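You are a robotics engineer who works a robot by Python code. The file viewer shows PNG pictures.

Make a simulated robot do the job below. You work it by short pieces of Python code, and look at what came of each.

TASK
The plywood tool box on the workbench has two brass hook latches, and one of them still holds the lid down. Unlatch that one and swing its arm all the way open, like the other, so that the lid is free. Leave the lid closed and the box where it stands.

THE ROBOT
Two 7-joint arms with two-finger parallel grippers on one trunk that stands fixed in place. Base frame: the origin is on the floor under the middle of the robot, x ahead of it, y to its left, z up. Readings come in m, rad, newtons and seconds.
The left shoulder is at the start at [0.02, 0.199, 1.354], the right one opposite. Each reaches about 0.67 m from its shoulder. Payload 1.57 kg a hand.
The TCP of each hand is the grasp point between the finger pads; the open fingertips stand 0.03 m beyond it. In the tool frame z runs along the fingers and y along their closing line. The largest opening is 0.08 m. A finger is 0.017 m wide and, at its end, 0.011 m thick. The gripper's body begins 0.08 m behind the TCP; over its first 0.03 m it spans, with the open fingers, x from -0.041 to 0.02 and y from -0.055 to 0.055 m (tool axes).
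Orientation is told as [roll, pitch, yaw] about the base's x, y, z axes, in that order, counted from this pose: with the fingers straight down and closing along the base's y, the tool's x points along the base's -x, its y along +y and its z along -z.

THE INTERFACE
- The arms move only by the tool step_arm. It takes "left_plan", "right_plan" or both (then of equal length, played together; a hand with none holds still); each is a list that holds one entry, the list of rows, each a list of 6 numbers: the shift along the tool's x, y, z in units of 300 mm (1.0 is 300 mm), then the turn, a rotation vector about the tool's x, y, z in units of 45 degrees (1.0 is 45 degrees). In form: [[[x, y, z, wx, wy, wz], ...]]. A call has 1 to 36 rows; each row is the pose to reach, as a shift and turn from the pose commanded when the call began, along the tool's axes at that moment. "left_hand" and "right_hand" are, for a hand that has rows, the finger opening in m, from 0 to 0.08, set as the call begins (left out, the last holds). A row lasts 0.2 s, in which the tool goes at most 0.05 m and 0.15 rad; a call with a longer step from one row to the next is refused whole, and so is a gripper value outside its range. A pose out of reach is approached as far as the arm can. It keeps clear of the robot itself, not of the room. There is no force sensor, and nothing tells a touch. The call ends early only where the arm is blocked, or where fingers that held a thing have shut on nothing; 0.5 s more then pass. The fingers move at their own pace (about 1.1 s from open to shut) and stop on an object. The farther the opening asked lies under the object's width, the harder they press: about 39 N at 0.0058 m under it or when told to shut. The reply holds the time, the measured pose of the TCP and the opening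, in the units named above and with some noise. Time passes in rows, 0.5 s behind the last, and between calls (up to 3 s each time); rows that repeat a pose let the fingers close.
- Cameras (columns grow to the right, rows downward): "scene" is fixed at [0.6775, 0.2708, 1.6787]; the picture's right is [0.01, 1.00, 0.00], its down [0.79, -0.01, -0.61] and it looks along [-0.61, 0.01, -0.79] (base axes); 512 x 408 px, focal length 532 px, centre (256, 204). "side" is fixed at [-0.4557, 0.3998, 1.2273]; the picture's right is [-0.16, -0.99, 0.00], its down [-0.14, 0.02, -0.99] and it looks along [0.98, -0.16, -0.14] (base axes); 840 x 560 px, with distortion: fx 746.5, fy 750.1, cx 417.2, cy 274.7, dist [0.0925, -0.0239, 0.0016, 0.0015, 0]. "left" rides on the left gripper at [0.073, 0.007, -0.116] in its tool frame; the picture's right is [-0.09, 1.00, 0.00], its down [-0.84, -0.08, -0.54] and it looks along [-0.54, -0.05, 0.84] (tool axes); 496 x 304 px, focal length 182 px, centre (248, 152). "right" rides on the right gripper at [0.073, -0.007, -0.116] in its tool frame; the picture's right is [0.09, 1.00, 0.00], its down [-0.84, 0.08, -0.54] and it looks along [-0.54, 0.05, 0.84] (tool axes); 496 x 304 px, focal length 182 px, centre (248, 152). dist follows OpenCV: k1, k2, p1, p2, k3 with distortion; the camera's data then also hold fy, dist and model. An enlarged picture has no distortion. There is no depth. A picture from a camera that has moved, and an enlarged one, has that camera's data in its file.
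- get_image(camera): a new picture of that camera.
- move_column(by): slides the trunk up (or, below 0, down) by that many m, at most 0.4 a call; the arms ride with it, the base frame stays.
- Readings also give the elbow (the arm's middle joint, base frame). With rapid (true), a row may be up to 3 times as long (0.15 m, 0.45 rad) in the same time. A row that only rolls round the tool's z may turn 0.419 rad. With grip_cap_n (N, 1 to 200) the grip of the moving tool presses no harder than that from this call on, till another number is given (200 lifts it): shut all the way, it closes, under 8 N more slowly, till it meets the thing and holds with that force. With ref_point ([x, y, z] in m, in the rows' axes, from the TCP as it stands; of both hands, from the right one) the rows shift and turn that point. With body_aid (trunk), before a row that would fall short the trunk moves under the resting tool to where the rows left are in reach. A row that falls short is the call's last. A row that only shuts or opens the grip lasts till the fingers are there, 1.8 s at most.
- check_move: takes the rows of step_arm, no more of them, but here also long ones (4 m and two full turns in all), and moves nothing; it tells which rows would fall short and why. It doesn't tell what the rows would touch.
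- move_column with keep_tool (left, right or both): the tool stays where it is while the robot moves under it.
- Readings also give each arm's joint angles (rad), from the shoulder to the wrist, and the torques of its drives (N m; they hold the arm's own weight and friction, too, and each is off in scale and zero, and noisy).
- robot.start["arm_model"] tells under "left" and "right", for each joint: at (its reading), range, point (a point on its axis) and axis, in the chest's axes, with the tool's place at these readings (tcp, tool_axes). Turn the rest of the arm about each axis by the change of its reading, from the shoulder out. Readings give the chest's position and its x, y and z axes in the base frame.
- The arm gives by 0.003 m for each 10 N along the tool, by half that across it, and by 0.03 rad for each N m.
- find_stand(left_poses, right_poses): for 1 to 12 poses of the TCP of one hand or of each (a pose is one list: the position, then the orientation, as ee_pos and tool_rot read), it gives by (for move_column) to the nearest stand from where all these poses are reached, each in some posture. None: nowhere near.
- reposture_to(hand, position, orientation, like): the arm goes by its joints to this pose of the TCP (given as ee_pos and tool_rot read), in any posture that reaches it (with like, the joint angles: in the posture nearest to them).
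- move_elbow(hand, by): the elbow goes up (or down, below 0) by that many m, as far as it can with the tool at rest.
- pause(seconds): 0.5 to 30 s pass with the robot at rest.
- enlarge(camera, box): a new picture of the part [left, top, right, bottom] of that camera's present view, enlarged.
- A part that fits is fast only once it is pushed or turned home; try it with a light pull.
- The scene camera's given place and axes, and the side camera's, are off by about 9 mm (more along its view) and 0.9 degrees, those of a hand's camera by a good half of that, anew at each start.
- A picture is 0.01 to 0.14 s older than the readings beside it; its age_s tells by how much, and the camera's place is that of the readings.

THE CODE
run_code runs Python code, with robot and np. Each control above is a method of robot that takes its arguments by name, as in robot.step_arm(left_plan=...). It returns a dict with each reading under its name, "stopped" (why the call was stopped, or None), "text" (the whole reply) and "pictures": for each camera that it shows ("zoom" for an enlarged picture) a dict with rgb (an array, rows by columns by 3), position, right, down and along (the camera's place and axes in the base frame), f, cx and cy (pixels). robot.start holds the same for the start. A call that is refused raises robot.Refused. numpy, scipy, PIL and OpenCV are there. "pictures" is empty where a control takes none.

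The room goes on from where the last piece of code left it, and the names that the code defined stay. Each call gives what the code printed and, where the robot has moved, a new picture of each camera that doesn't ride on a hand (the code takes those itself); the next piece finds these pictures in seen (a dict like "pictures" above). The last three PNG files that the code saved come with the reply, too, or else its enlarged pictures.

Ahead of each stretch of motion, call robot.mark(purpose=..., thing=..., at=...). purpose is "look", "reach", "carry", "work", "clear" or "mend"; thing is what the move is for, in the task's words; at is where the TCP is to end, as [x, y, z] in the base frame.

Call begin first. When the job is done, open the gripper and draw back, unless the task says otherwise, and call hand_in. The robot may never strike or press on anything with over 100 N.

Request:
begin()

```text
The code runs in /workdir/runs/start0.
time_s: 0.0
left_ee_pos: [0.2722, 0.3295, 1.1424]
left_tool_rot: [-0.001, 0.001, 0.002]
left_grip_width: 0.0798
left_joint angles: [0.496, 1.274, -0.337, 2.051, 1.415, -1.845, 0.581]
left_joint torques: [4.75, 4.98, 4.1, 0.42, -0.01, -0.02, 0.06]
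left_elbow: [0.0779, 0.4248, 1.2976]
right_ee_pos: [0.2934, 0.0385, 1.2187]
right_tool_rot: [0.0, -0.001, -0.001]
right_grip_width: 0.0802
right_joint angles: [1.623, 0.0, -1.323, 1.522, -1.529, 1.82, -1.607]
right_joint torques: [8.39, 0.51, 4.04, 0.4, -0.03, 0.03, 0.02]
right_elbow: [0.2589, -0.1734, 1.3744]
trunk travel left (down, up): [-0.729, 0.511]
chest position: [0.001, 0.0, 1.3539]
chest axes: [[1.0, 0.0, 0.0], [0.0, 1.0, 0.0], [0.0, 0.0, 1.0]]
at 0 s; pictures: scene, side
```

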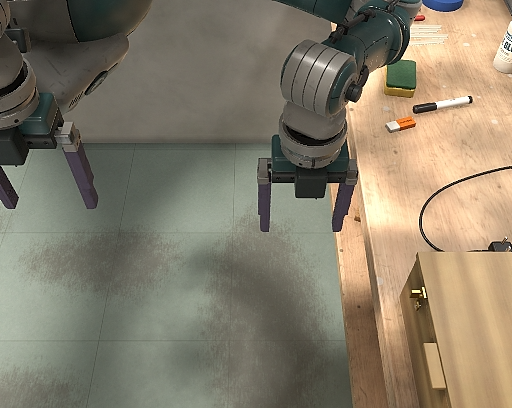

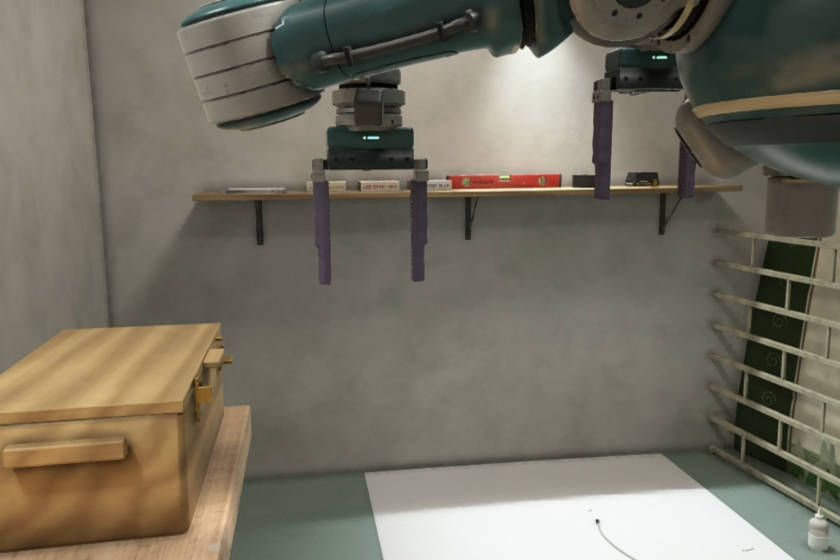

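```python
import numpy as np, cv2
from PIL import Image
print(robot.start.keys())
print(robot.start['arm_model'])
def save(p,name,scale=1):
    im=Image.fromarray(np.asarray(p['rgb']).astype(np.uint8))
    if scale!=1: im=im.resize((int(im.width*scale),int(im.height*scale)),Image.LANCZOS)
    im.save(name)
r=robot.get_image(camera='left'); print({k:v for k,v in r['pictures']['left'].items() if k!='rgb'}); L0=r['pictures']['left']; save(L0,'l0.png',2)
r=robot.enlarge(camera='scene',box=[380,250,512,408]); Z1=r['pictures']['zoom']; print({k:v for k,v in Z1.items() if k!='rgb'}); save(Z1,'z1.png')
r=robot.enlarge(camera='side',box=[150,310,280,440]); Z2=r['pictures']['zoom']; print({k:v for k,v in Z2.items() if k!='rgb'}); save(Z2,'z2.png')
```

```text
dict_keys(['stopped', 'text', 'time_s', 'left_ee_pos', 'left_tool_rot', 'left_grip_width', 'left_joint angles', 'left_joint torques', 'left_elbow', 'right_ee_pos', 'right_tool_rot', 'right_grip_width', 'right_joint angles', 'right_joint torques', 'right_elbow', 'trunk travel left (down, up)', 'chest position', 'chest axes', 'pictures', 'arm_model'])
{'left': {'at': [0.49515, 1.27461, -0.3365, 2.05146, 1.41529, -1.84411, 0.58102], 'range': [[-1.15192, 2.96706], [-0.40143, 2.56563], [-2.56563, 2.56563], [0.03491, 2.51327], [-2.86234, 2.86234], [-2.00713, 2.00713], [-3.00197, 3.00197]], 'point': [[0.02, 0.1378, 0.0], [0.02, 0.1989, 0.0], [0.0299, 0.2676, -0.0184], [0.0789, 0.4252, -0.0569], [0.1509, 0.409, -0.0418], [0.2718, 0.3297, -0.0012], [0.2718, 0.3298, -0.0562]], 'axis': [[0.0, -1.0, 0.0], [0.8799, 0.0, 0.4752], [-0.1387, -0.9565, 0.2567], [0.1385, -0.2754, -0.9513], [-0.8053, 0.5277, -0.27], [-0.548, -0.8365, -0.0004], [-0.0003, -0.0003, 1.0]], 'slides': [False, False, False, False, False, False, False], 'tcp': [0.2718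, 0.3298, -0.2112], 'tool_axes': [[-1.0, -0.0011, -0.0003], [-0.0011, 1.0, 0.0003], [0.0003, 0.0003, -1.0]]}, 'right': {'at': [1.62368, -0.00035, -1.32279, 1.52158, -1.52856, 1.82073, -1.6071], 'range': [[-1.15192, 2.96706], [-0.40143, 2.56563], [-2.56563, 2.56563], [0.03491, 2.51327], [-2.86234, 2.86234], [-2.00713, 2.00713], [-3.00197, 3.00197]], 'point': [[0.02, -0.1378, 0.0], [0.02, -0.1989, 0.0], [0.0917, -0.1989, 0.0038], [0.2585, -0.1734, 0.0191], [0.2872, -0.1063, 0.0376], [0.2926, 0.0391, 0.0748], [0.2926, 0.0391, 0.0198]], 'axis': [[0.0, -1.0, 0.0], [0.0529, 0.0, -0.9986], [0.9986, 0.0004, 0.0529], [-0.0512, -0.2454, 0.9681], [0.0358, 0.9683, 0.2474], [-0.9993, 0.0369, 0.0002], [-0.0002, 0.0, -1.0]], 'slides': [False, False, False, False, False, False, False], 'tcp': [0.2925, 0.0391, -0.1352], 'tool_axes': [[-1.0, 0.0005, 0.0002], [0.0005, 1.0, 0.0], [-0.0002, 0.0, -1.0]]}}
{'position': array([0.1981, 0.3372, 1.2569]), 'right': array([0.0905, 0.9958, 0.0012]), 'down': array([ 0.8367, -0.0767,  0.5422]), 'along': array([ 0.5401, -0.0481, -0.8402]), 'f': 181.9, 'cx': 248.0, 'cy': 152.0, 'age_s': 0.028}
{'position': array([0.6775, 0.2708, 1.6787]), 'right': array([0.0086, 1.    , 0.    ]), 'down': array([ 0.7947, -0.0068, -0.6069]), 'along': array([-0.6069,  0.0052, -0.7948]), 'f': 1374.8, 'cx': -149.1, 'cy': -118.8, 'age_s': 0.092}
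{'position': array([-0.4557,  0.3998,  1.2273]), 'right': array([-0.1591, -0.9873,  0.    ]), 'down': array([-0.1401,  0.0226, -0.9899]), 'along': array([ 0.9773, -0.1575, -0.1419]), 'f': 3275.4, 'cx': 1299.3, 'cy': -151.9, 'age_s': 0.059}
at 0 s; pictures: l0.png, z1.png, z2.png
```

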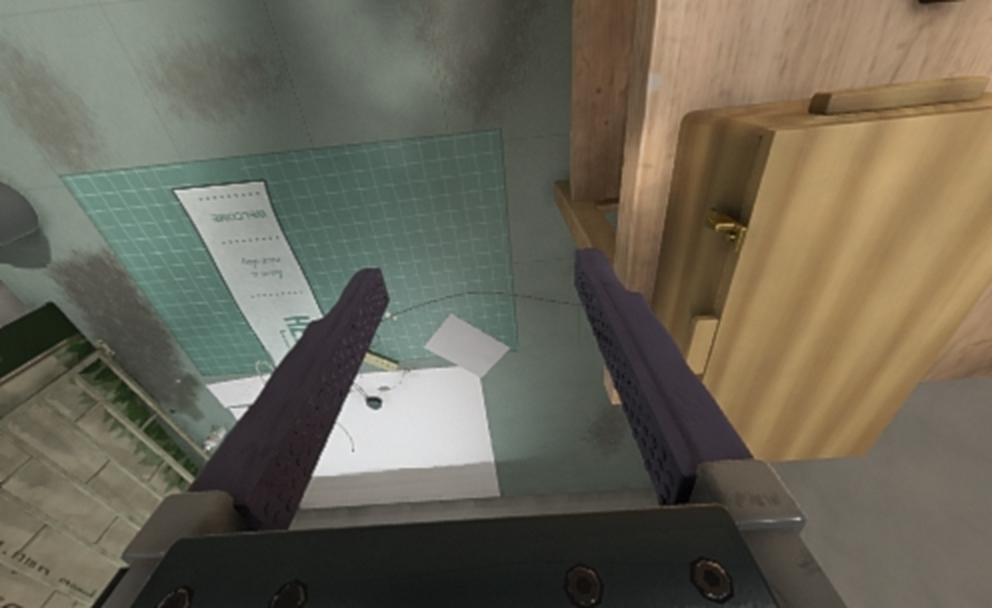

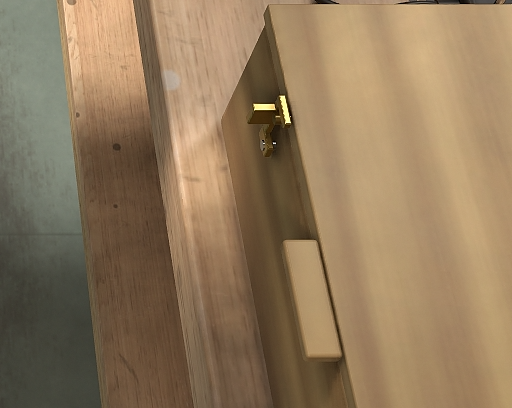

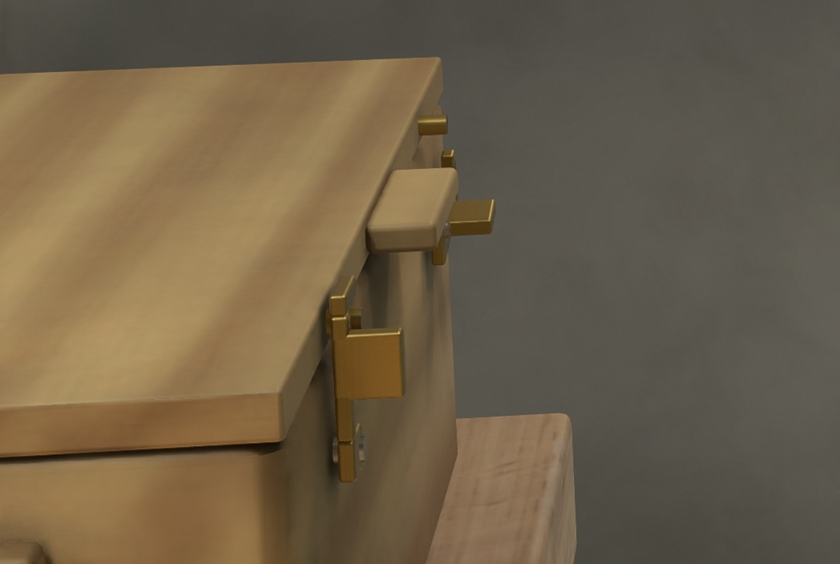

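```python
def info(p): return {k:v for k,v in p.items() if k!='rgb'}
r=robot.enlarge(camera='scene',box=[390,270,450,320]); Z3=r['pictures']['zoom']; print(info(Z3)); save(Z3,'z3.png',2)
r=robot.enlarge(camera='side',box=[175,365,235,425]); Z4=r['pictures']['zoom']; print(info(Z4)); save(Z4,'z4.png')
r=robot.enlarge(camera='left',box=[330,90,400,135]); Z5=r['pictures']['zoom']; print(info(Z5)); save(Z5,'z5.png',2)
```

```text
{'position': array([0.6775, 0.2708, 1.6787]), 'right': array([0.0086, 1.    , 0.    ]), 'down': array([ 0.7947, -0.0068, -0.6069]), 'along': array([-0.6069,  0.0052, -0.7948]), 'f': 4344.2, 'cx': -1082.2, 'cy': -538.6, 'age_s': 0.092}
{'position': array([-0.4557,  0.3998,  1.2273]), 'right': array([-0.1591, -0.9873,  0.    ]), 'down': array([-0.1401,  0.0226, -0.9899]), 'along': array([ 0.9773, -0.1575, -0.1419]), 'f': 7100.5, 'cx': 2420.4, 'cy': -845.4, 'age_s': 0.059}
{'position': array([0.1981, 0.3372, 1.2569]), 'right': array([0.0905, 0.9958, 0.0012]), 'down': array([ 0.8367, -0.0767,  0.5422]), 'along': array([ 0.5401, -0.0481, -0.8402]), 'f': 1228.7, 'cx': -542.4, 'cy': 418.8, 'age_s': 0.028}
at 0 s; pictures: z3.png, z4.png, z5.png
```

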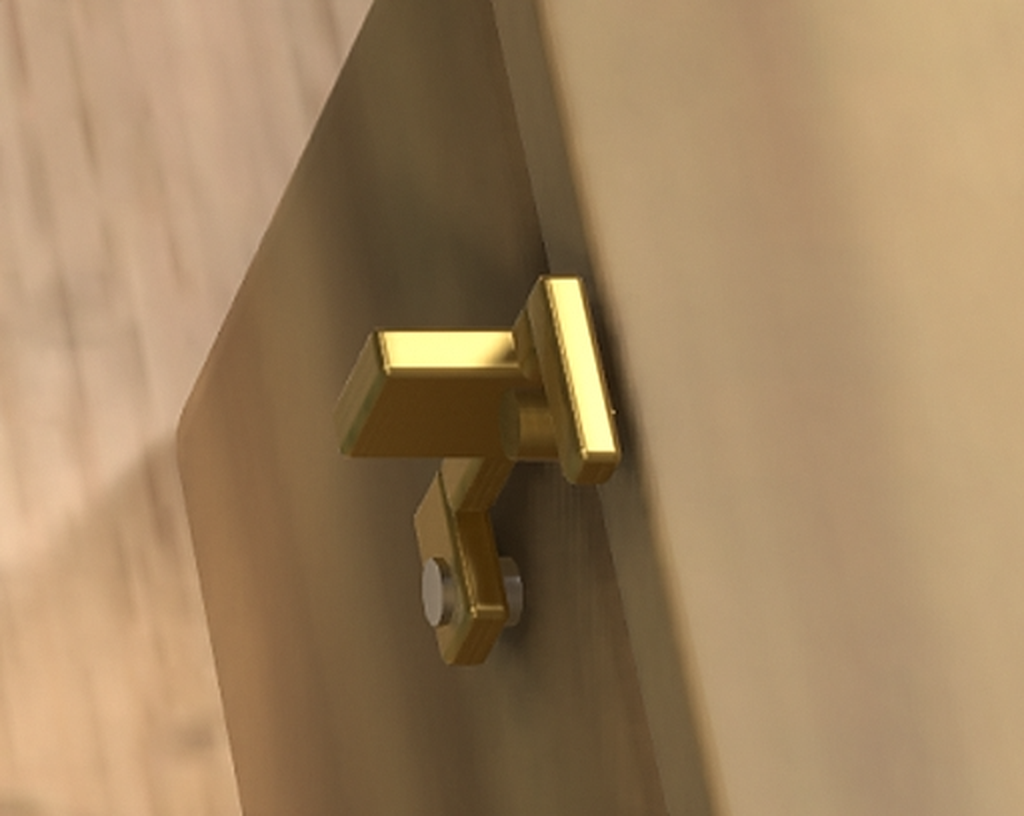

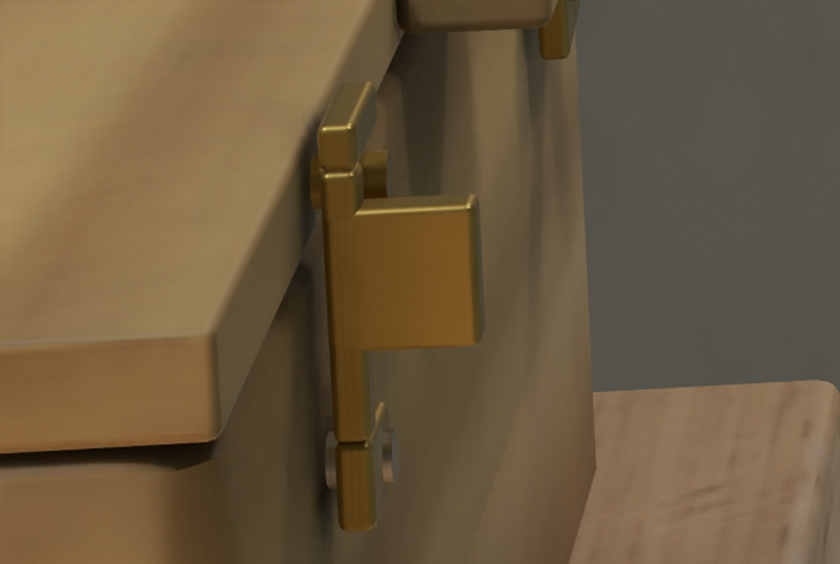

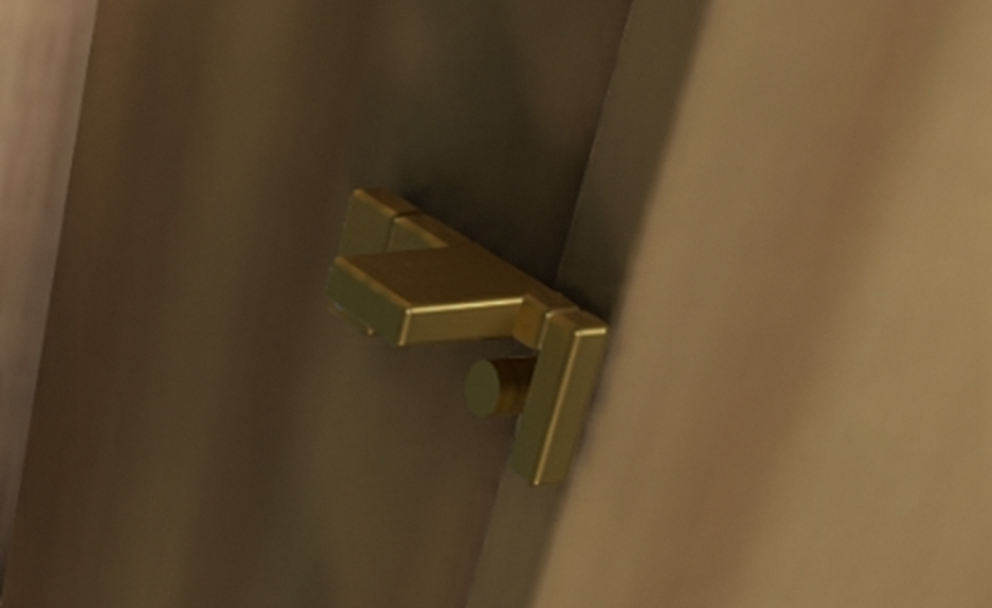

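```python
r=robot.get_image(camera='right'); R0=r['pictures']['right']; print(info(R0)); save(R0,'r0.png',2)
r=robot.enlarge(camera='side',box=[200,325,250,375]); Z6=r['pictures']['zoom']; print(info(Z6)); save(Z6,'z6.png')
r=robot.enlarge(camera='left',box=[310,150,400,240]); Z7=r['pictures']['zoom']; print(info(Z7)); save(Z7,'z7.png',2)
```

```text
{'position': array([0.22  , 0.0325, 1.3351]), 'right': array([-0.0912,  0.9958,  0.0024]), 'down': array([0.837 , 0.0753, 0.5419]), 'along': array([ 0.5395,  0.0514, -0.8405]), 'f': 181.9, 'cx': 248.0, 'cy': 152.0, 'age_s': 0.019}
{'position': array([-0.4557,  0.3998,  1.2273]), 'right': array([-0.1591, -0.9873,  0.    ]), 'down': array([-0.1401,  0.0226, -0.9899]), 'along': array([ 0.9773, -0.1575, -0.1419]), 'f': 8504.5, 'cx': 2596.0, 'cy': -565.3, 'age_s': 0.059}
{'position': array([0.1981, 0.3372, 1.2569]), 'right': array([0.0905, 0.9958, 0.0012]), 'down': array([ 0.8367, -0.0767,  0.5422]), 'along': array([ 0.5401, -0.0481, -0.8402]), 'f': 614.3, 'cx': -113.4, 'cy': 6.8, 'age_s': 0.028}
at 0 s; pictures: r0.png, z6.png, z7.png
```

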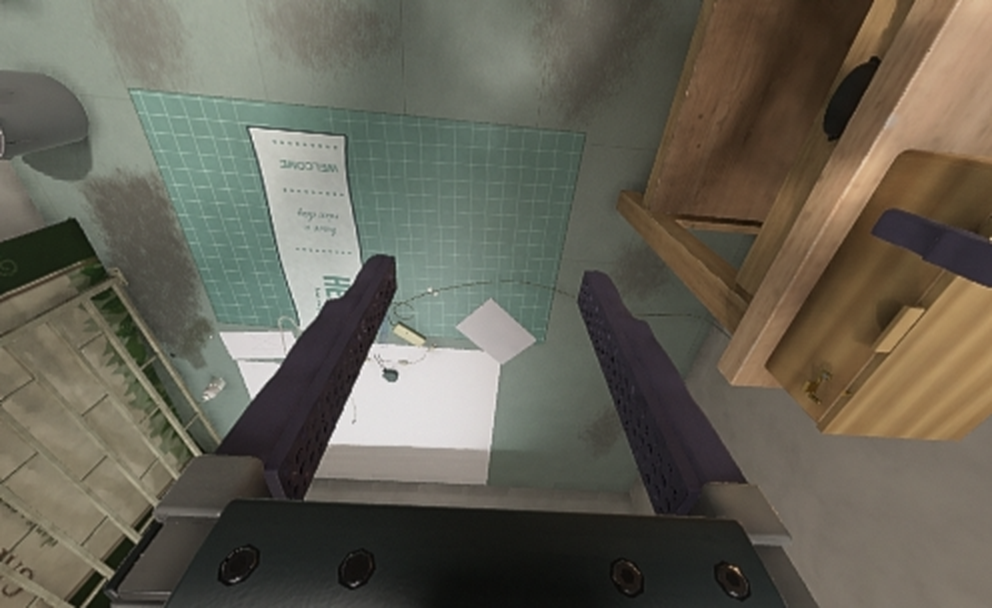

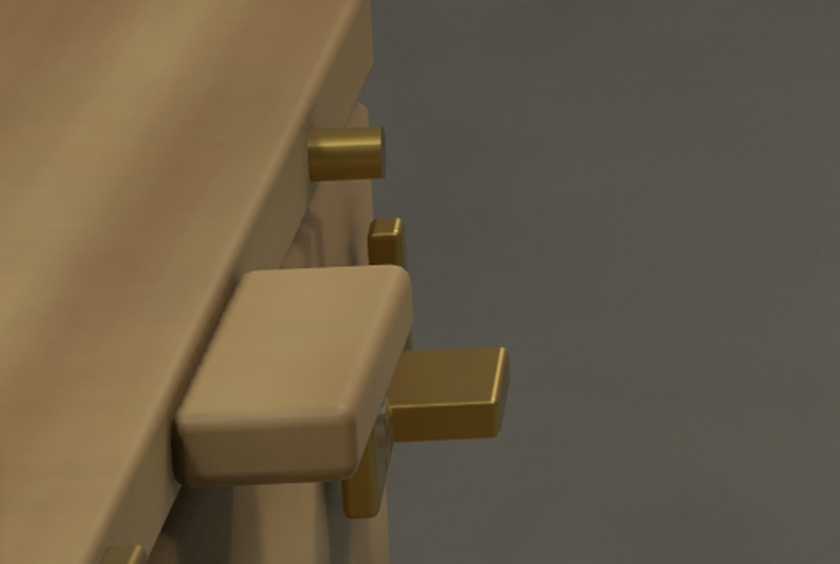

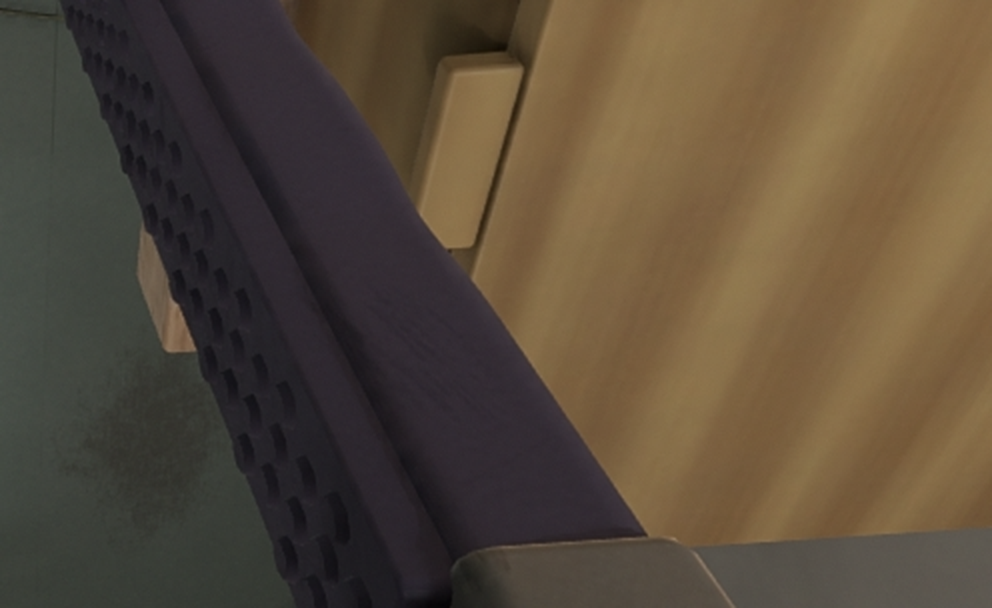

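```python
r=robot.enlarge(camera='right',box=[385,175,435,215]); Z8=r['pictures']['zoom']; print(info(Z8)); save(Z8,'z8.png',2)
r=robot.enlarge(camera='right',box=[370,60,496,230]); Z9=r['pictures']['zoom']; print(info(Z9)); save(Z9,'z9.png',2)
r=robot.enlarge(camera='right',box=[456,85,496,135]); Z10=r['pictures']['zoom']; print(info(Z10)); save(Z10,'z10.png',2)
```

```text
{'position': array([0.22  , 0.0325, 1.3351]), 'right': array([-0.0912,  0.9958,  0.0024]), 'down': array([0.837 , 0.0753, 0.5419]), 'along': array([ 0.5395,  0.0514, -0.8405]), 'f': 1382.3, 'cx': -983.2, 'cy': -174.8, 'age_s': 0.019}
{'position': array([0.22  , 0.0325, 1.3351]), 'right': array([-0.0912,  0.9958,  0.0024]), 'down': array([0.837 , 0.0753, 0.5419]), 'along': array([ 0.5395,  0.0514, -0.8405]), 'f': 325.2, 'cx': 52.5, 'cy': 164.5, 'age_s': 0.019}
{'position': array([0.22  , 0.0325, 1.3351]), 'right': array([-0.0912,  0.9958,  0.0024]), 'down': array([0.837 , 0.0753, 0.5419]), 'along': array([ 0.5395,  0.0514, -0.8405]), 'f': 1105.8, 'cx': -1011.8, 'cy': 407.4, 'age_s': 0.019}
at 0 s; pictures: z8.png, z9.png, z10.png
```

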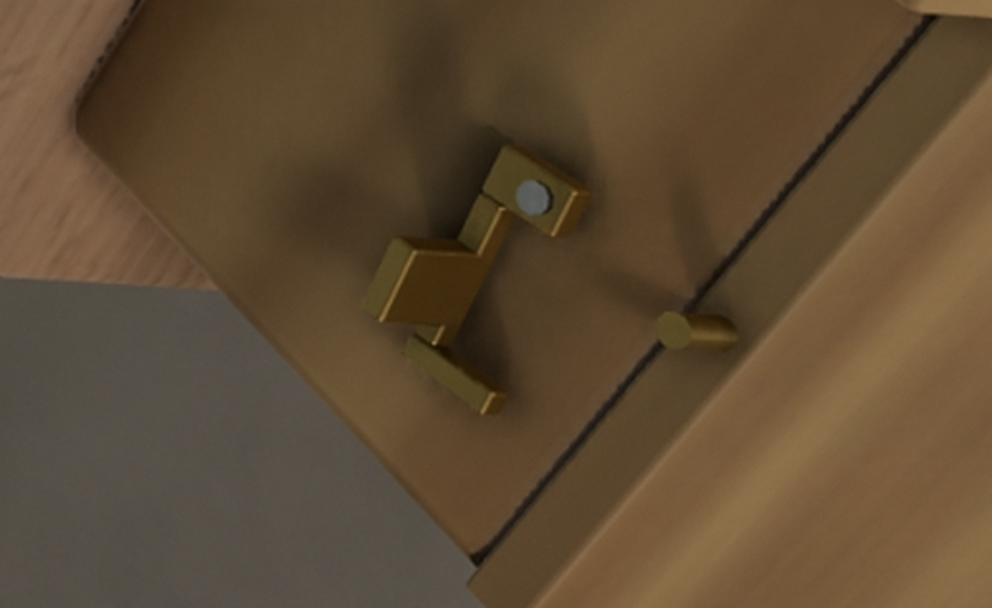

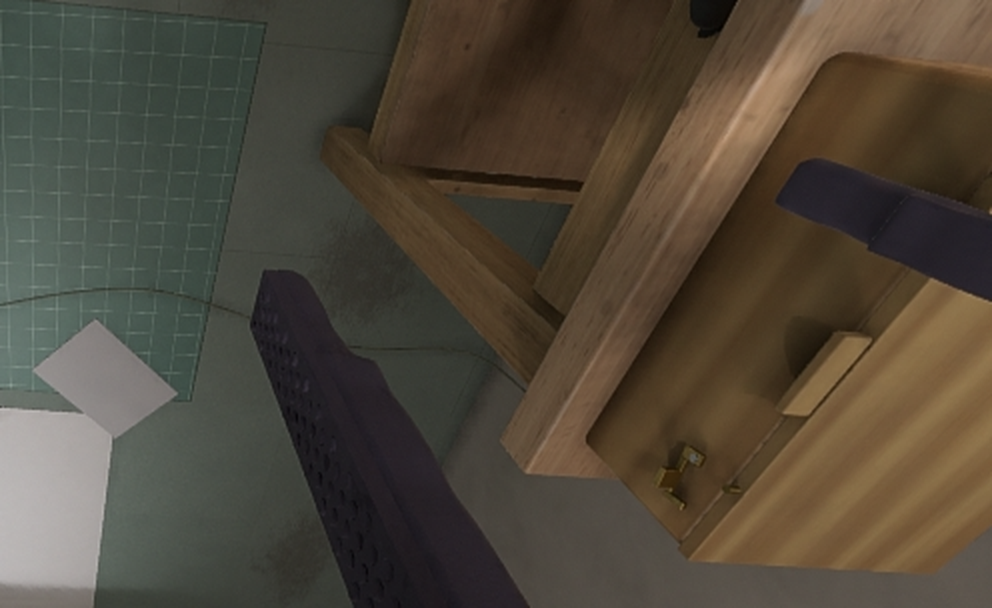

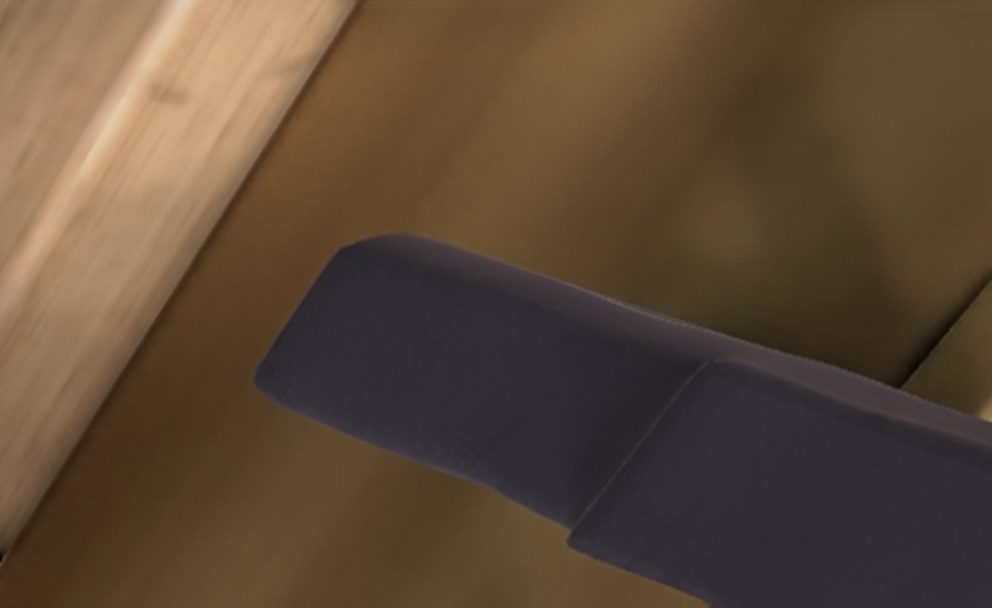

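```python
from scipy.spatial.transform import Rotation as Rot
from scipy.optimize import least_squares
def ray(p,u,v):
    d=np.array(p['right'])*(u-p['cx'])/p['f']+np.array(p['down'])*(v-p['cy'])/p['f']+np.array(p['along'])
    return np.array(p['position']),d/np.linalg.norm(d)
def tri(obs):
    A=np.zeros((3,3));b=np.zeros(3)
    rs=[ray(*o) for o in obs]
    for o,d in rs:
        M=np.eye(3)-np.outer(d,d);A+=M;b+=M@o
    X=np.linalg.solve(A,b)
    return X,[round(1000*np.linalg.norm(np.cross(X-o,d)),1) for o,d in rs]
def proj(p,X):
    d=np.array(X)-p['position']; z=d@p['along']
    return np.array([p['cx']+p['f']*(d@p['right'])/z,p['cy']+p['f']*(d@p['down'])/z])
h=lambda p,u,v:(p,u/2,v/2)
pts={
'tab_top_out_m':[h(Z3,378,332),(Z4,472,207),h(Z5,407,311)],
'tab_top_out_p':[h(Z3,385,372),(Z4,478,195),h(Z5,402,345)],
'tab_bot_out_m':[h(Z3,335,415),(Z4,478,345),h(Z5,337,258)],
'bill_m_out':[h(Z3,543,278),(Z4,352,127),h(Z5,577,333)],
'bill_m_in':[h(Z3,581,277),(Z4,320,127),h(Z5,607,329)],
'bill_p_out':[h(Z3,583,457),(Z4,374,83),h(Z5,536,484)],
'pin':[h(Z3,513,425),(Z4,387,175),h(Z5,482,388)],
'pivot':[h(Z3,432,592),(Z4,394,455)],
'lid_near':[(Z1,268,6),(Z2,280,394),h(L0,775,130)],
'lid_far':[(Z2,441,58),h(Z9,692,560)],
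'far_pin':[(Z6,383,152),h(Z8,673,330)],
'far_pivot':[(Z6,384,428),h(Z8,532,197)],
'box_bot_near':[(Z1,221,122),h(L0,682,115),h(Z9,830,55)],
'box_bot_far':[(Z2,457,455),h(Z9,587,437)],
}
for k,o in pts.items():
    X,e=tri(o);print(k,X.round(4),e)
r=robot.enlarge(camera='side',box=[295,200,445,300]); Z11=r['pictures']['zoom'];save(Z11,'z11.png')
r=robot.enlarge(camera='scene',box=[245,150,370,250]); Z12=r['pictures']['zoom'];save(Z12,'z12.png',2)
for p in (Z11,Z12):
    for s in (-1,1):
        print(proj(p,np.array(robot.start['left_ee_pos'])+[0,s*0.04,-0.03]))
```

```text
tab_top_out_m [0.3141 0.4923 1.0021] [np.float64(4.6), np.float64(3.9), np.float64(4.8)]
tab_top_out_p [0.318  0.4922 1.0023] [np.float64(4.5), np.float64(4.0), np.float64(4.8)]
tab_bot_out_m [0.3138 0.4921 0.9865] [np.float64(4.7), np.float64(3.9), np.float64(5.0)]
bill_m_out [0.314  0.5046 1.0116] [np.float64(4.4), np.float64(3.9), np.float64(4.7)]
bill_m_in [0.314  0.5079 1.0117] [np.float64(4.4), np.float64(4.0), np.float64(4.8)]
bill_p_out [0.3314 0.5046 1.0118] [np.float64(4.3), np.float64(4.1), np.float64(4.6)]
pin [0.3237 0.5022 1.0031] [np.float64(4.4), np.float64(4.0), np.float64(5.0)]
pivot [0.3285 0.5028 0.9738] [np.float64(2.1), np.float64(2.1)]
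lid_near [0.2518 0.5108 1.0072] [np.float64(6.0), np.float64(4.4), np.float64(6.2)]
lid_far [0.5873 0.5072 1.0179] [np.float64(2.9), np.float64(2.9)]
far_pin [0.5213 0.4991 1.0104] [np.float64(2.0), np.float64(2.0)]
far_pivot [0.5219 0.5004 0.9782] [np.float64(2.3), np.float64(2.3)]
box_bot_near [0.2556 0.5157 0.8706] [np.float64(4.1), np.float64(7.3), np.float64(6.2)]
box_bot_far [0.5816 0.5064 0.8893] [np.float64(2.5), np.float64(2.5)]
[645.37767965 472.07215011]
[193.30228416 483.30095975]
[ 93.37013916 287.28302896]
[342.79876589 285.54671932]
at 0 s; pictures: z11.png, z12.png
```

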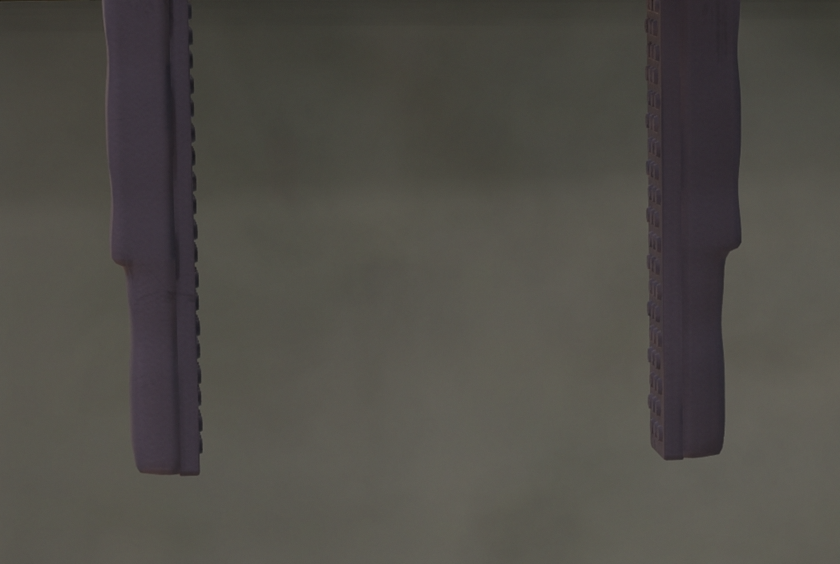

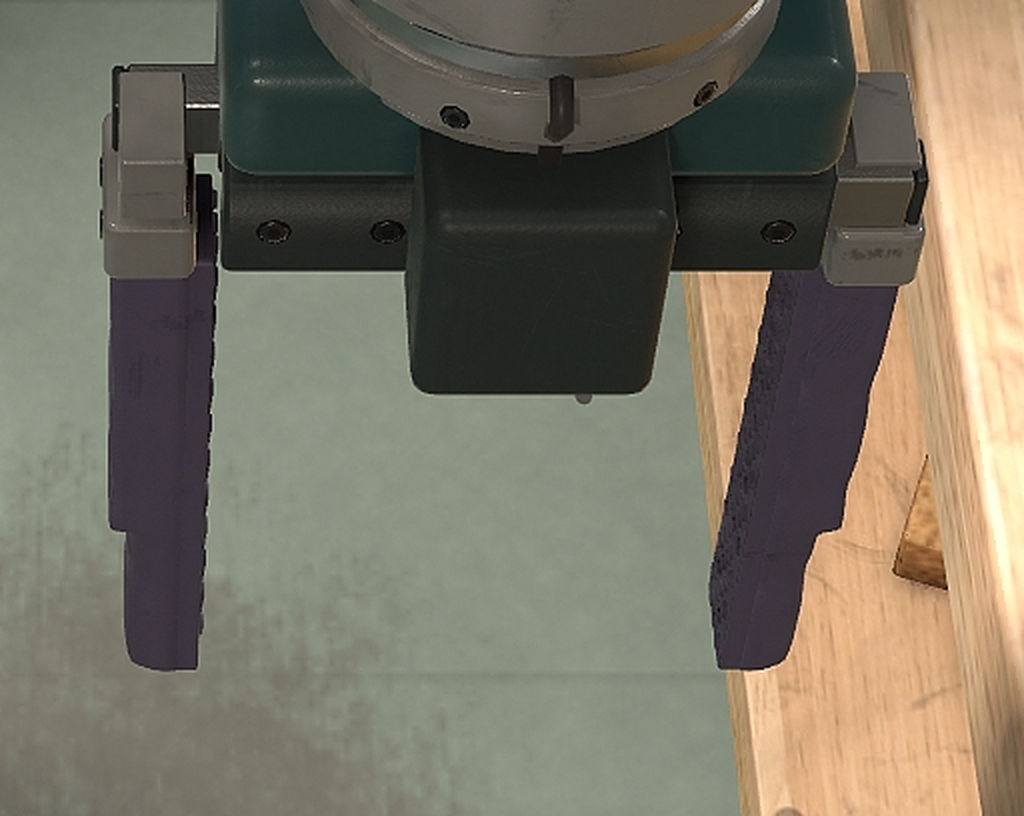

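```python
r=robot.enlarge(camera='side',box=[570,130,720,230]); Z13=r['pictures']['zoom'];save(Z13,'z13.png')
r=robot.enlarge(camera='scene',box=[0,140,110,228]); Z14=r['pictures']['zoom'];save(Z14,'z14.png',2)
r=robot.enlarge(camera='left',box=[165,100,325,198]); Z15=r['pictures']['zoom'];save(Z15,'z15.png',2)
for p in (Z13,Z14):
    for s in (-1,1):
        print(proj(p,np.array(robot.start['right_ee_pos'])+[0,s*0.04,-0.03]))
for s in (-1,1):
  for x in (-1,1):
    print(s,x,2*proj(Z15,np.array(robot.start['left_ee_pos'])+[x*0.006,s*0.04,-0.03]))
```

```text
[610.34440427 412.14250033]
[207.73395719 415.46146571]
[ 91.71277309 272.81109394]
[410.13554155 270.66679183]
-1 -1 [222.94061998 198.16497128]
-1 1 [241.59645294 270.80308711]
1 -1 [789.2649375  150.93588083]
1 1 [785.85889252 227.16412917]
at 0 s; pictures: z13.png, z14.png, z15.png
```

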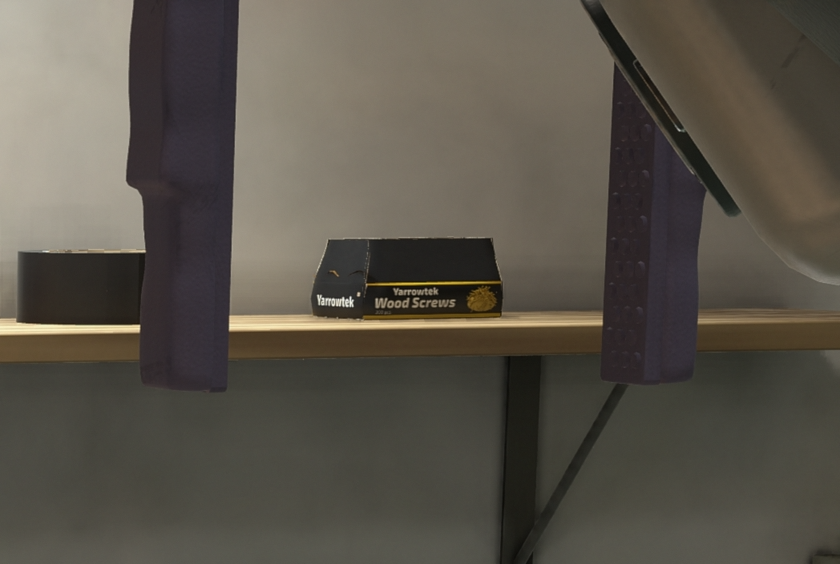

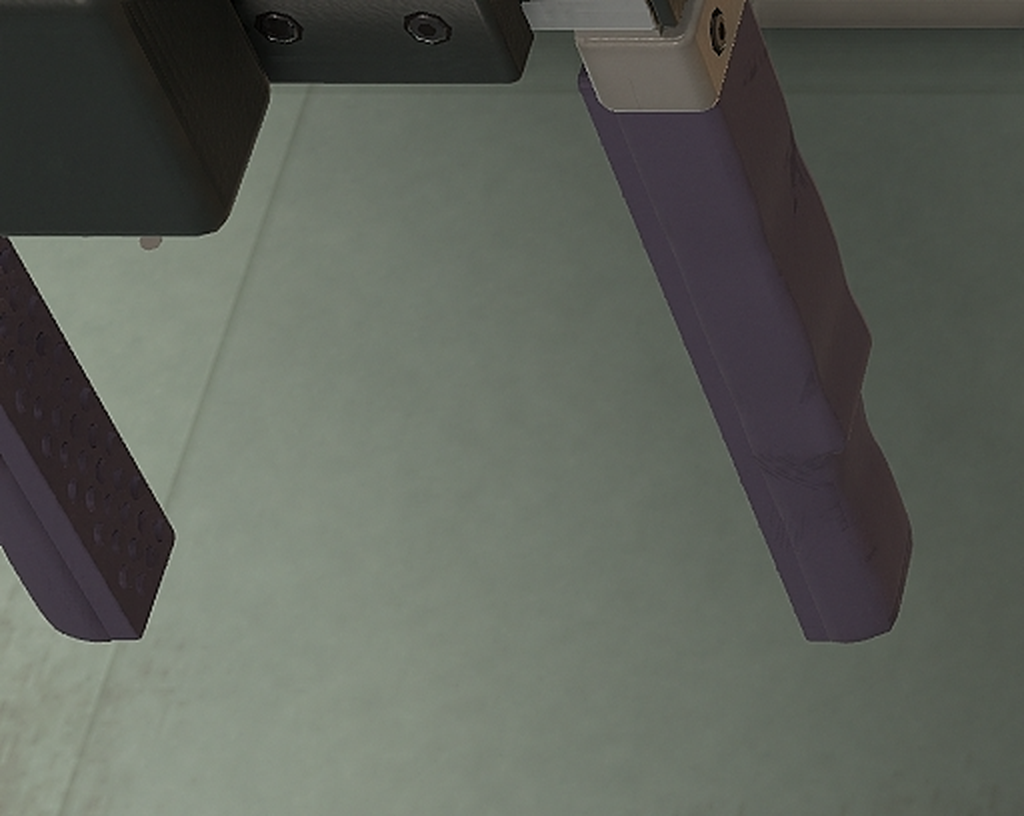

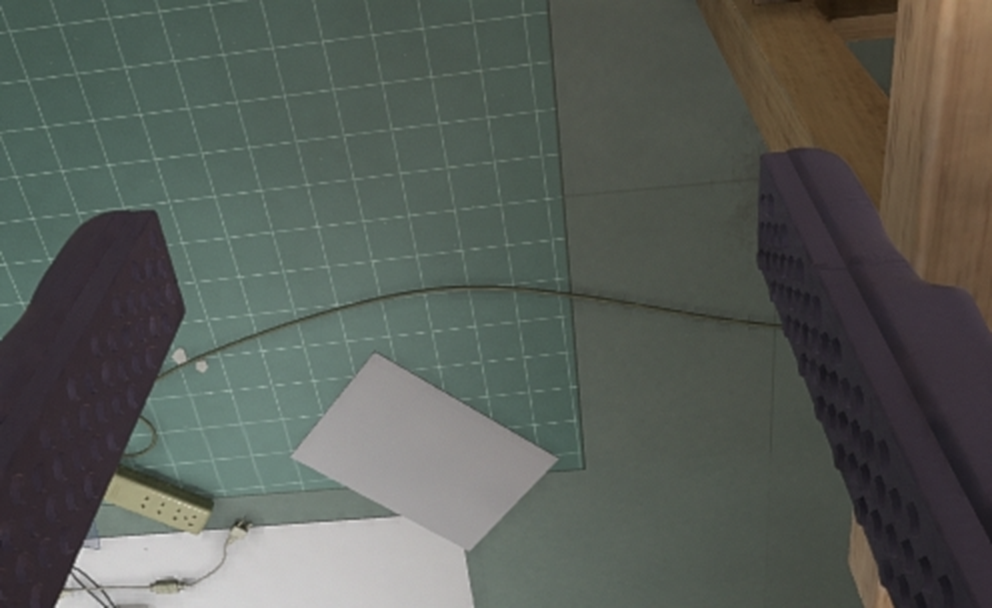

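```python
R0tool=np.diag([-1.,1,-1])
def Rtool(rpy): return Rot.from_euler('xyz',rpy).as_matrix()@R0tool
def rpy_of(R): return Rot.from_matrix(R@R0tool.T).as_euler('xyz')
for p in (Z1,Z3,Z12,Z14): p['cam']='scene'
for p in (Z2,Z4,Z6,Z11,Z13): p['cam']='side'
for p in (L0,Z5,Z7,Z15): p['cam']='left'
for p in (R0,Z8,Z9,Z10): p['cam']='right'
PL=np.array([0.2724,0.3296,1.1425]);PR=np.array([0.2934,0.0388,1.2187])
def ft(P,s,x): return P+[x*0.0085,s*0.0405,-0.03]
known=[(ft(PL,-1,-1),h(Z15,156,210)),(ft(PL,-1,1),h(Z15,186,312)),(ft(PL,1,-1),h(Z15,762,154)),(ft(PL,1,1),h(Z15,757,262)),
(ft(PL,1,-1),(Z11,199,475)),(ft(PL,-1,-1),(Z11,665,460)),(ft(PL,-1,1),(Z11,652,447)),
(ft(PL,-1,1),h(Z12,197,668)),(ft(PL,1,1),h(Z12,719,668)),(ft(PL,1,-1),h(Z12,709,595)),
(ft(PR,1,-1),(Z13,226,391)),(ft(PR,-1,-1),(Z13,643,384)),(ft(PR,-1,1),(Z13,601,380)),
(ft(PR,-1,1),h(Z14,140,638)),(ft(PR,-1,-1),h(Z14,175,538)),(ft(PR,1,1),h(Z14,807,640)),
(ft(PR,-1,-1),h(R0,395,257)),(ft(PR,1,-1),h(R0,584,272))]
cams=['scene','side','left','right']
def corr(p,c):
    A=np.stack([p['right'],p['down'],p['along']],1)
    A2=A@Rot.from_rotvec(c[3:]).as_matrix()
    q=dict(p); q['position']=p['position']+A@c[:3]; q['right'],q['down'],q['along']=A2.T
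    return q
def BA(pts,known,cons,loose=('lid_near','lid_far','box_bot_near','box_bot_far')):
    names=list(pts)
    x0=np.concatenate([np.zeros(24)]+[tri(pts[k])[0] for k in names])
    def f(x,verbose=False):
        C={c:x[6*i:6*i+6] for i,c in enumerate(cams)}
        X={k:x[24+3*i:27+3*i] for i,k in enumerate(names)}
        res=[]
        def ro(P,o,s,n=''):
            q=corr(o[0],C[o[0]['cam']]); z=(P-q['position'])@q['along']
            e=(proj(q,P)-o[1:])*z/q['f']
            if verbose: print(n,o[0]['cam'],(e*1000).round(1))
            res.extend(e/np.hypot(s,0.7*z/q['f']))
        for k in names:
            for o in pts[k]: ro(X[k],o,0.002 if k in loose else 0.0004,k)
        for P,o in known: ro(P,o,0.0006,'known')
        for c in cams:
            s=1 if c in('scene','side') else 0.55
            res.extend(C[c][:3]/(s*np.array([.005,.005,.008])));res.extend(C[c][3:]/(s*0.01))
        res.extend(cons(X))
        return np.array(res)
    s=least_squares(f,x0)
    x=s.x
    return {c:x[6*i:6*i+6] for i,c in enumerate(cams)},{k:x[24+3*i:27+3*i] for i,k in enumerate(names)},s,f
def cons(X): return [(X['lid_near'][2]-X['lid_far'][2])/.001,(X['box_bot_near'][2]-X['box_bot_far'][2])/.001,(X['pin'][2]-X['far_pin'][2])/.0003,(X['pivot'][2]-X['far_pivot'][2])/.0003]
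C,X,s,f=BA(pts,known,cons)
print(s.cost);f(s.x,True)
for c in C: print(c,C[c].round(4))
for k in X: print(k,X[k].round(4))
```

```text
24.769378971514733
tab_top_out_m scene [-0.1  0.1]
tab_top_out_m side [-0.  -0.1]
tab_top_out_m left [ 0.1 -0.1]
tab_top_out_p scene [ 0. -0.]
tab_top_out_p side [-0.2 -0.1]
tab_top_out_p left [-0.3 -0. ]
tab_bot_out_m scene [0.1 0. ]
tab_bot_out_m side [-0.  -0.1]
tab_bot_out_m left [-0.1 -0.1]
bill_m_out scene [-0.   0.1]
bill_m_out side [ 0.  -0.1]
bill_m_out left [ 0.  -0.1]
bill_m_in scene [-0.1  0.1]
bill_m_in side [0.2 0.1]
bill_m_in left [0.3 0. ]
bill_p_out scene [-0.1 -0.1]
bill_p_out side [-0.3 -0. ]
bill_p_out left [-0.2  0.1]
pin scene [-0.  -0.1]
pin side [0.2 0.1]
pin left [0.3 0.1]
pivot scene [0.1 0. ]
pivot side [0.1 0.2]
lid_near scene [-0.3 -0.9]
lid_near side [ 0.4 -1. ]
lid_near left [1.  0.7]
lid_far side [-1.1  0.5]
lid_far right [-1.5 -0.9]
far_pin side [0.  0.2]
far_pin right [0.  0.1]
far_pivot side [ 0.  -0.2]
far_pivot right [ 0.1 -0.1]
box_bot_near scene [-0.3 -1.5]
box_bot_near left [-0.3  1.5]
box_bot_near right [0.7 0.5]
box_bot_far side [-0.5  1.1]
box_bot_far right [-0.9  0.2]
known left [ 0.3 -0.5]
known left [ 0.4 -0. ]
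known left [-0.4 -0. ]
known left [-0.2  0.4]
known side [ 0.4 -0. ]
known side [-0.3  0. ]
known side [-0.5 -0.2]
known scene [0.5 0.7]
known scene [-0.1  0.7]
known scene [-0.1 -1.6]
known side [ 0.8 -0. ]
known side [0.1 0.1]
known side [-0.5  0.1]
known scene [0.1 0.4]
known scene [ 0.4 -0.6]
known scene [-0.5  0.2]
known right [ 0.4 -0.3]
known right [-0.2 -0.4]
scene [-0.0013 -0.0009  0.0116  0.0102 -0.0014 -0.007 ]
side [ 0.0015 -0.0008 -0.0001 -0.0055 -0.0041  0.0066]
left [ 0.0051 -0.0033  0.0061  0.0015  0.0069  0.0044]
right [ 0.002  -0.0064  0.0019  0.0056  0.0009  0.0027]
tab_top_out_m [0.3056 0.4915 1.0055]
tab_top_out_p [0.3094 0.4914 1.0057]
tab_bot_out_m [0.3053 0.4915 0.9902]
bill_m_out [0.3055 0.5035 1.015 ]
bill_m_in [0.3055 0.5066 1.015 ]
bill_p_out [0.3224 0.5035 1.0151]
pin [0.3149 0.5011 1.0067]
pivot [0.3146 0.502  0.9751]
lid_near [0.2453 0.5092 1.0121]
lid_far [0.5827 0.51   1.0126]
far_pin [0.5156 0.5009 1.0067]
far_pivot [0.5158 0.5022 0.9749]
box_bot_near [0.2499 0.5093 0.8839]
box_bot_far [0.5768 0.5096 0.8842]
at 0 s; pictures: none, as the robot has not moved
```

```python
def onplane(o,y):
    q=corr(o[0],C[o[0]['cam']]);P,d=ray(q,*o[1:]);return P+d*(y-P[1])/d[1]
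for uv,y in [((415,251),.4915),((381,320),.4915),((394,237),.4915),((362,303),.4915),((502,208),.5035),((436,342),.5035),((484,413),.5035),((404,352),.5035),((532,197),.502)]:
    print(uv,(onplane(h(Z8,*uv),y)-X['far_pivot']).round(4))
Rg=np.array([[0,1,0],[0,0,1],[1,0,0]],float)  # columns x=+z,y=+x,z=+y
piv=np.array([0.3147,0.469,0.975]); G=np.array([0.3075,0.469,0.998])
def arc(th,G=G,piv=piv,Rg=Rg):
    Q=Rot.from_rotvec([0,-np.radians(th),0]).as_matrix()
    return piv+Q@(G-piv),Q@Rg
poses=[list(G+[0,-0.05,0])+list(rpy_of(Rg))]+[list(arc(t)[0])+list(rpy_of(arc(t)[1])) for t in (0.5,30,60,90,110)]
print(np.round(poses,3))
print(robot.find_stand(left_poses=[[float(v) for v in p] for p in poses])['text'])
M=robot.start['arm_model']['left']
def FK(q,cz=1.3539):
    T=np.eye(4);P=[]
    for i in range(7):
        p=np.array(M['point'][i]);a=np.array(M['axis'][i]);a/=np.linalg.norm(a)
        P.append(T[:3,:3]@p+T[:3,3]+[0.001,0,cz])
        Q=Rot.from_rotvec(a*(q[i]-M['at'][i])).as_matrix()
        S=np.eye(4);S[:3,:3]=Q;S[:3,3]=p-Q@p;T=T@S
    return T[:3,:3]@M['tcp']+T[:3,3]+[0.001,0,cz],T[:3,:3]@np.array(M['tool_axes']).T,np.array(P)
lo,hi=np.array(M['range']).T
def IK(P,R,q0,cz):
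    def f(q):
        p,r,_=FK(q,cz);return np.concatenate([(p-P)*10,Rot.from_matrix(r@R.T).as_rotvec(),0.003*(q-q0)])
    s=least_squares(f,np.clip(q0,lo+.021,hi-.021),bounds=(lo+.02,hi-.02));return s.x,np.linalg.norm(s.fun[:6])
from scipy.spatial.transform import Slerp
for dz in (0,-.1,-.2):
    q=np.array(M['at']);print('dz',dz)
    sl=Slerp([0,1],Rot.from_matrix([R0tool,Rg]))
    for t in np.linspace(0,1,11):
        q,e=IK((PL+[0,0,dz])*(1-t)+t*(G+[0,-.04,0]),sl(t).as_matrix(),q,1.354+dz)
        if round(t*10)%2==0: print(round(t,1),q.round(2),round(e,3),FK(q,1.354+dz)[2][3].round(2))
    for th in range(0,111,10):
        q,e=IK(*arc(th),q,1.354+dz)
        if th in(0,50,110):print(th,q.round(2),round(e,3),FK(q,1.354+dz)[2][3].round(2))
```

```text
(415, 251) [ 0.0161 -0.0107 -0.0022]
(381, 320) [ 0.0308 -0.0107  0.0004]
(394, 237) [ 0.0171 -0.0107 -0.0066]
(362, 303) [ 0.0311 -0.0107 -0.0041]
(502, 208) [ 0.0064  0.0013 -0.004 ]
(436, 342) [0.0345 0.0013 0.0013]
(484, 413) [0.0376 0.0013 0.0152]
(404, 352) [ 0.0407  0.0013 -0.0021]
(532, 197) [-0.     -0.0002  0.0001]
solution.py:74: UserWarning: Gimbal lock detected. Setting third angle to zero since it is not possible to uniquely determine all angles.
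[[ 0.308  0.419  0.998  1.571  1.571  0.   ]
 [ 0.307  0.469  0.998  1.571  1.562  0.   ]
 [ 0.297  0.469  0.991  1.571  1.047  0.   ]
 [ 0.291  0.469  0.98   1.571  0.524  0.   ]
 [ 0.292  0.469  0.968  1.571  0.     0.   ]
 [ 0.296  0.469  0.96   1.571 -0.349  0.   ]]
by: -0.2
dz 0
0.0 [ 0.49  1.28 -0.34  2.05  1.42 -1.84  0.58] 0.0 [0.08 0.43 1.3 ]
0.2 [ 0.98  1.13 -1.01  1.85  1.25 -1.99  0.37] 0.0 [0.13 0.41 1.3 ]
0.4 [ 1.25  0.94 -1.55  1.63  1.14 -1.99  0.19] 0.0 [0.17 0.38 1.3 ]
0.6 [ 1.23  0.72 -1.82  1.39  0.98 -1.99 -0.02] 0.0 [0.2  0.34 1.28]
0.8 [ 1.1   0.5  -2.04  1.07  0.82 -1.93 -0.24] 0.0 [0.21 0.29 1.24]
1.0 [ 0.84  0.25 -2.25  0.54  0.66 -1.75 -0.51] 0.0 [0.19 0.24 1.18]
0 [ 0.8   0.29 -2.26  0.41  0.65 -1.61 -0.55] 0.0 [0.18 0.25 1.18]
50 [ 0.72  0.25 -2.18  0.3   0.58 -1.57  0.33] 0.0 [0.17 0.24 1.17]
110 [ 0.69  0.21 -2.38  0.23  0.78 -1.44  1.4 ] 0.09 [0.16 0.23 1.16]
dz -0.1
0.0 [ 0.49  1.28 -0.34  2.05  1.42 -1.84  0.58] 0.0 [0.08 0.43 1.2 ]
0.2 [ 1.15  1.16 -1.14  1.86  1.34 -1.99  0.39] 0.0 [0.13 0.41 1.22]
0.4 [ 1.52  0.97 -1.76  1.7   1.31 -1.99  0.22] 0.0 [0.18 0.38 1.24]
0.6 [ 1.57  0.75 -2.1   1.57  1.24 -1.99  0.04] 0.0 [0.21 0.35 1.24]
0.8 [ 1.51  0.58 -2.35  1.48  1.12 -1.99 -0.12] 0.0 [0.23 0.31 1.22]
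1.0 [ 1.39  0.48 -2.55  1.41  0.95 -1.99 -0.27] 0.018 [0.23 0.3  1.19]
0 [ 1.38  0.59 -2.55  1.37  0.83 -1.93 -0.33] 0.0 [0.22 0.32 1.19]
50 [ 1.28  0.65 -2.42  1.39  0.71 -1.99  0.54] 0.0 [0.21 0.33 1.18]
110 [ 1.1   0.64 -2.23  1.23  0.57 -1.97  1.5 ] 0.0 [0.2  0.33 1.15]
dz -0.2
0.0 [ 0.49  1.28 -0.34  2.05  1.42 -1.84  0.58] 0.0 [0.08 0.43 1.1 ]
0.2 [ 1.34  1.18 -1.29  1.87  1.42 -1.99  0.4 ] 0.0 [0.13 0.41 1.13]
0.4 [ 1.78  0.96 -1.96  1.73  1.45 -1.99  0.21] 0.0 [0.18 0.38 1.18]
0.6 [ 1.88  0.74 -2.3   1.68  1.42 -1.99  0.02] 0.0 [0.21 0.35 1.2 ]
0.8 [ 1.89  0.58 -2.55  1.71  1.32 -1.99 -0.13] 0.006 [0.23 0.32 1.2 ]
1.0 [ 1.9   0.69 -2.55  1.81  1.06 -1.99 -0.45] 0.267 [0.21 0.34 1.2 ]
0 [ 1.86  0.82 -2.55  1.76  0.85 -1.99 -0.55] 0.203 [0.19 0.36 1.18]
50 [ 1.83  0.85 -2.55  1.8   0.86 -1.99  0.38] 0.232 [0.19 0.37 1.18]
110 [ 1.69  0.78 -2.55  1.7   0.84 -1.99  1.5 ] 0.156 [0.2  0.36 1.15]
at 0 s; pictures: scene, side
```

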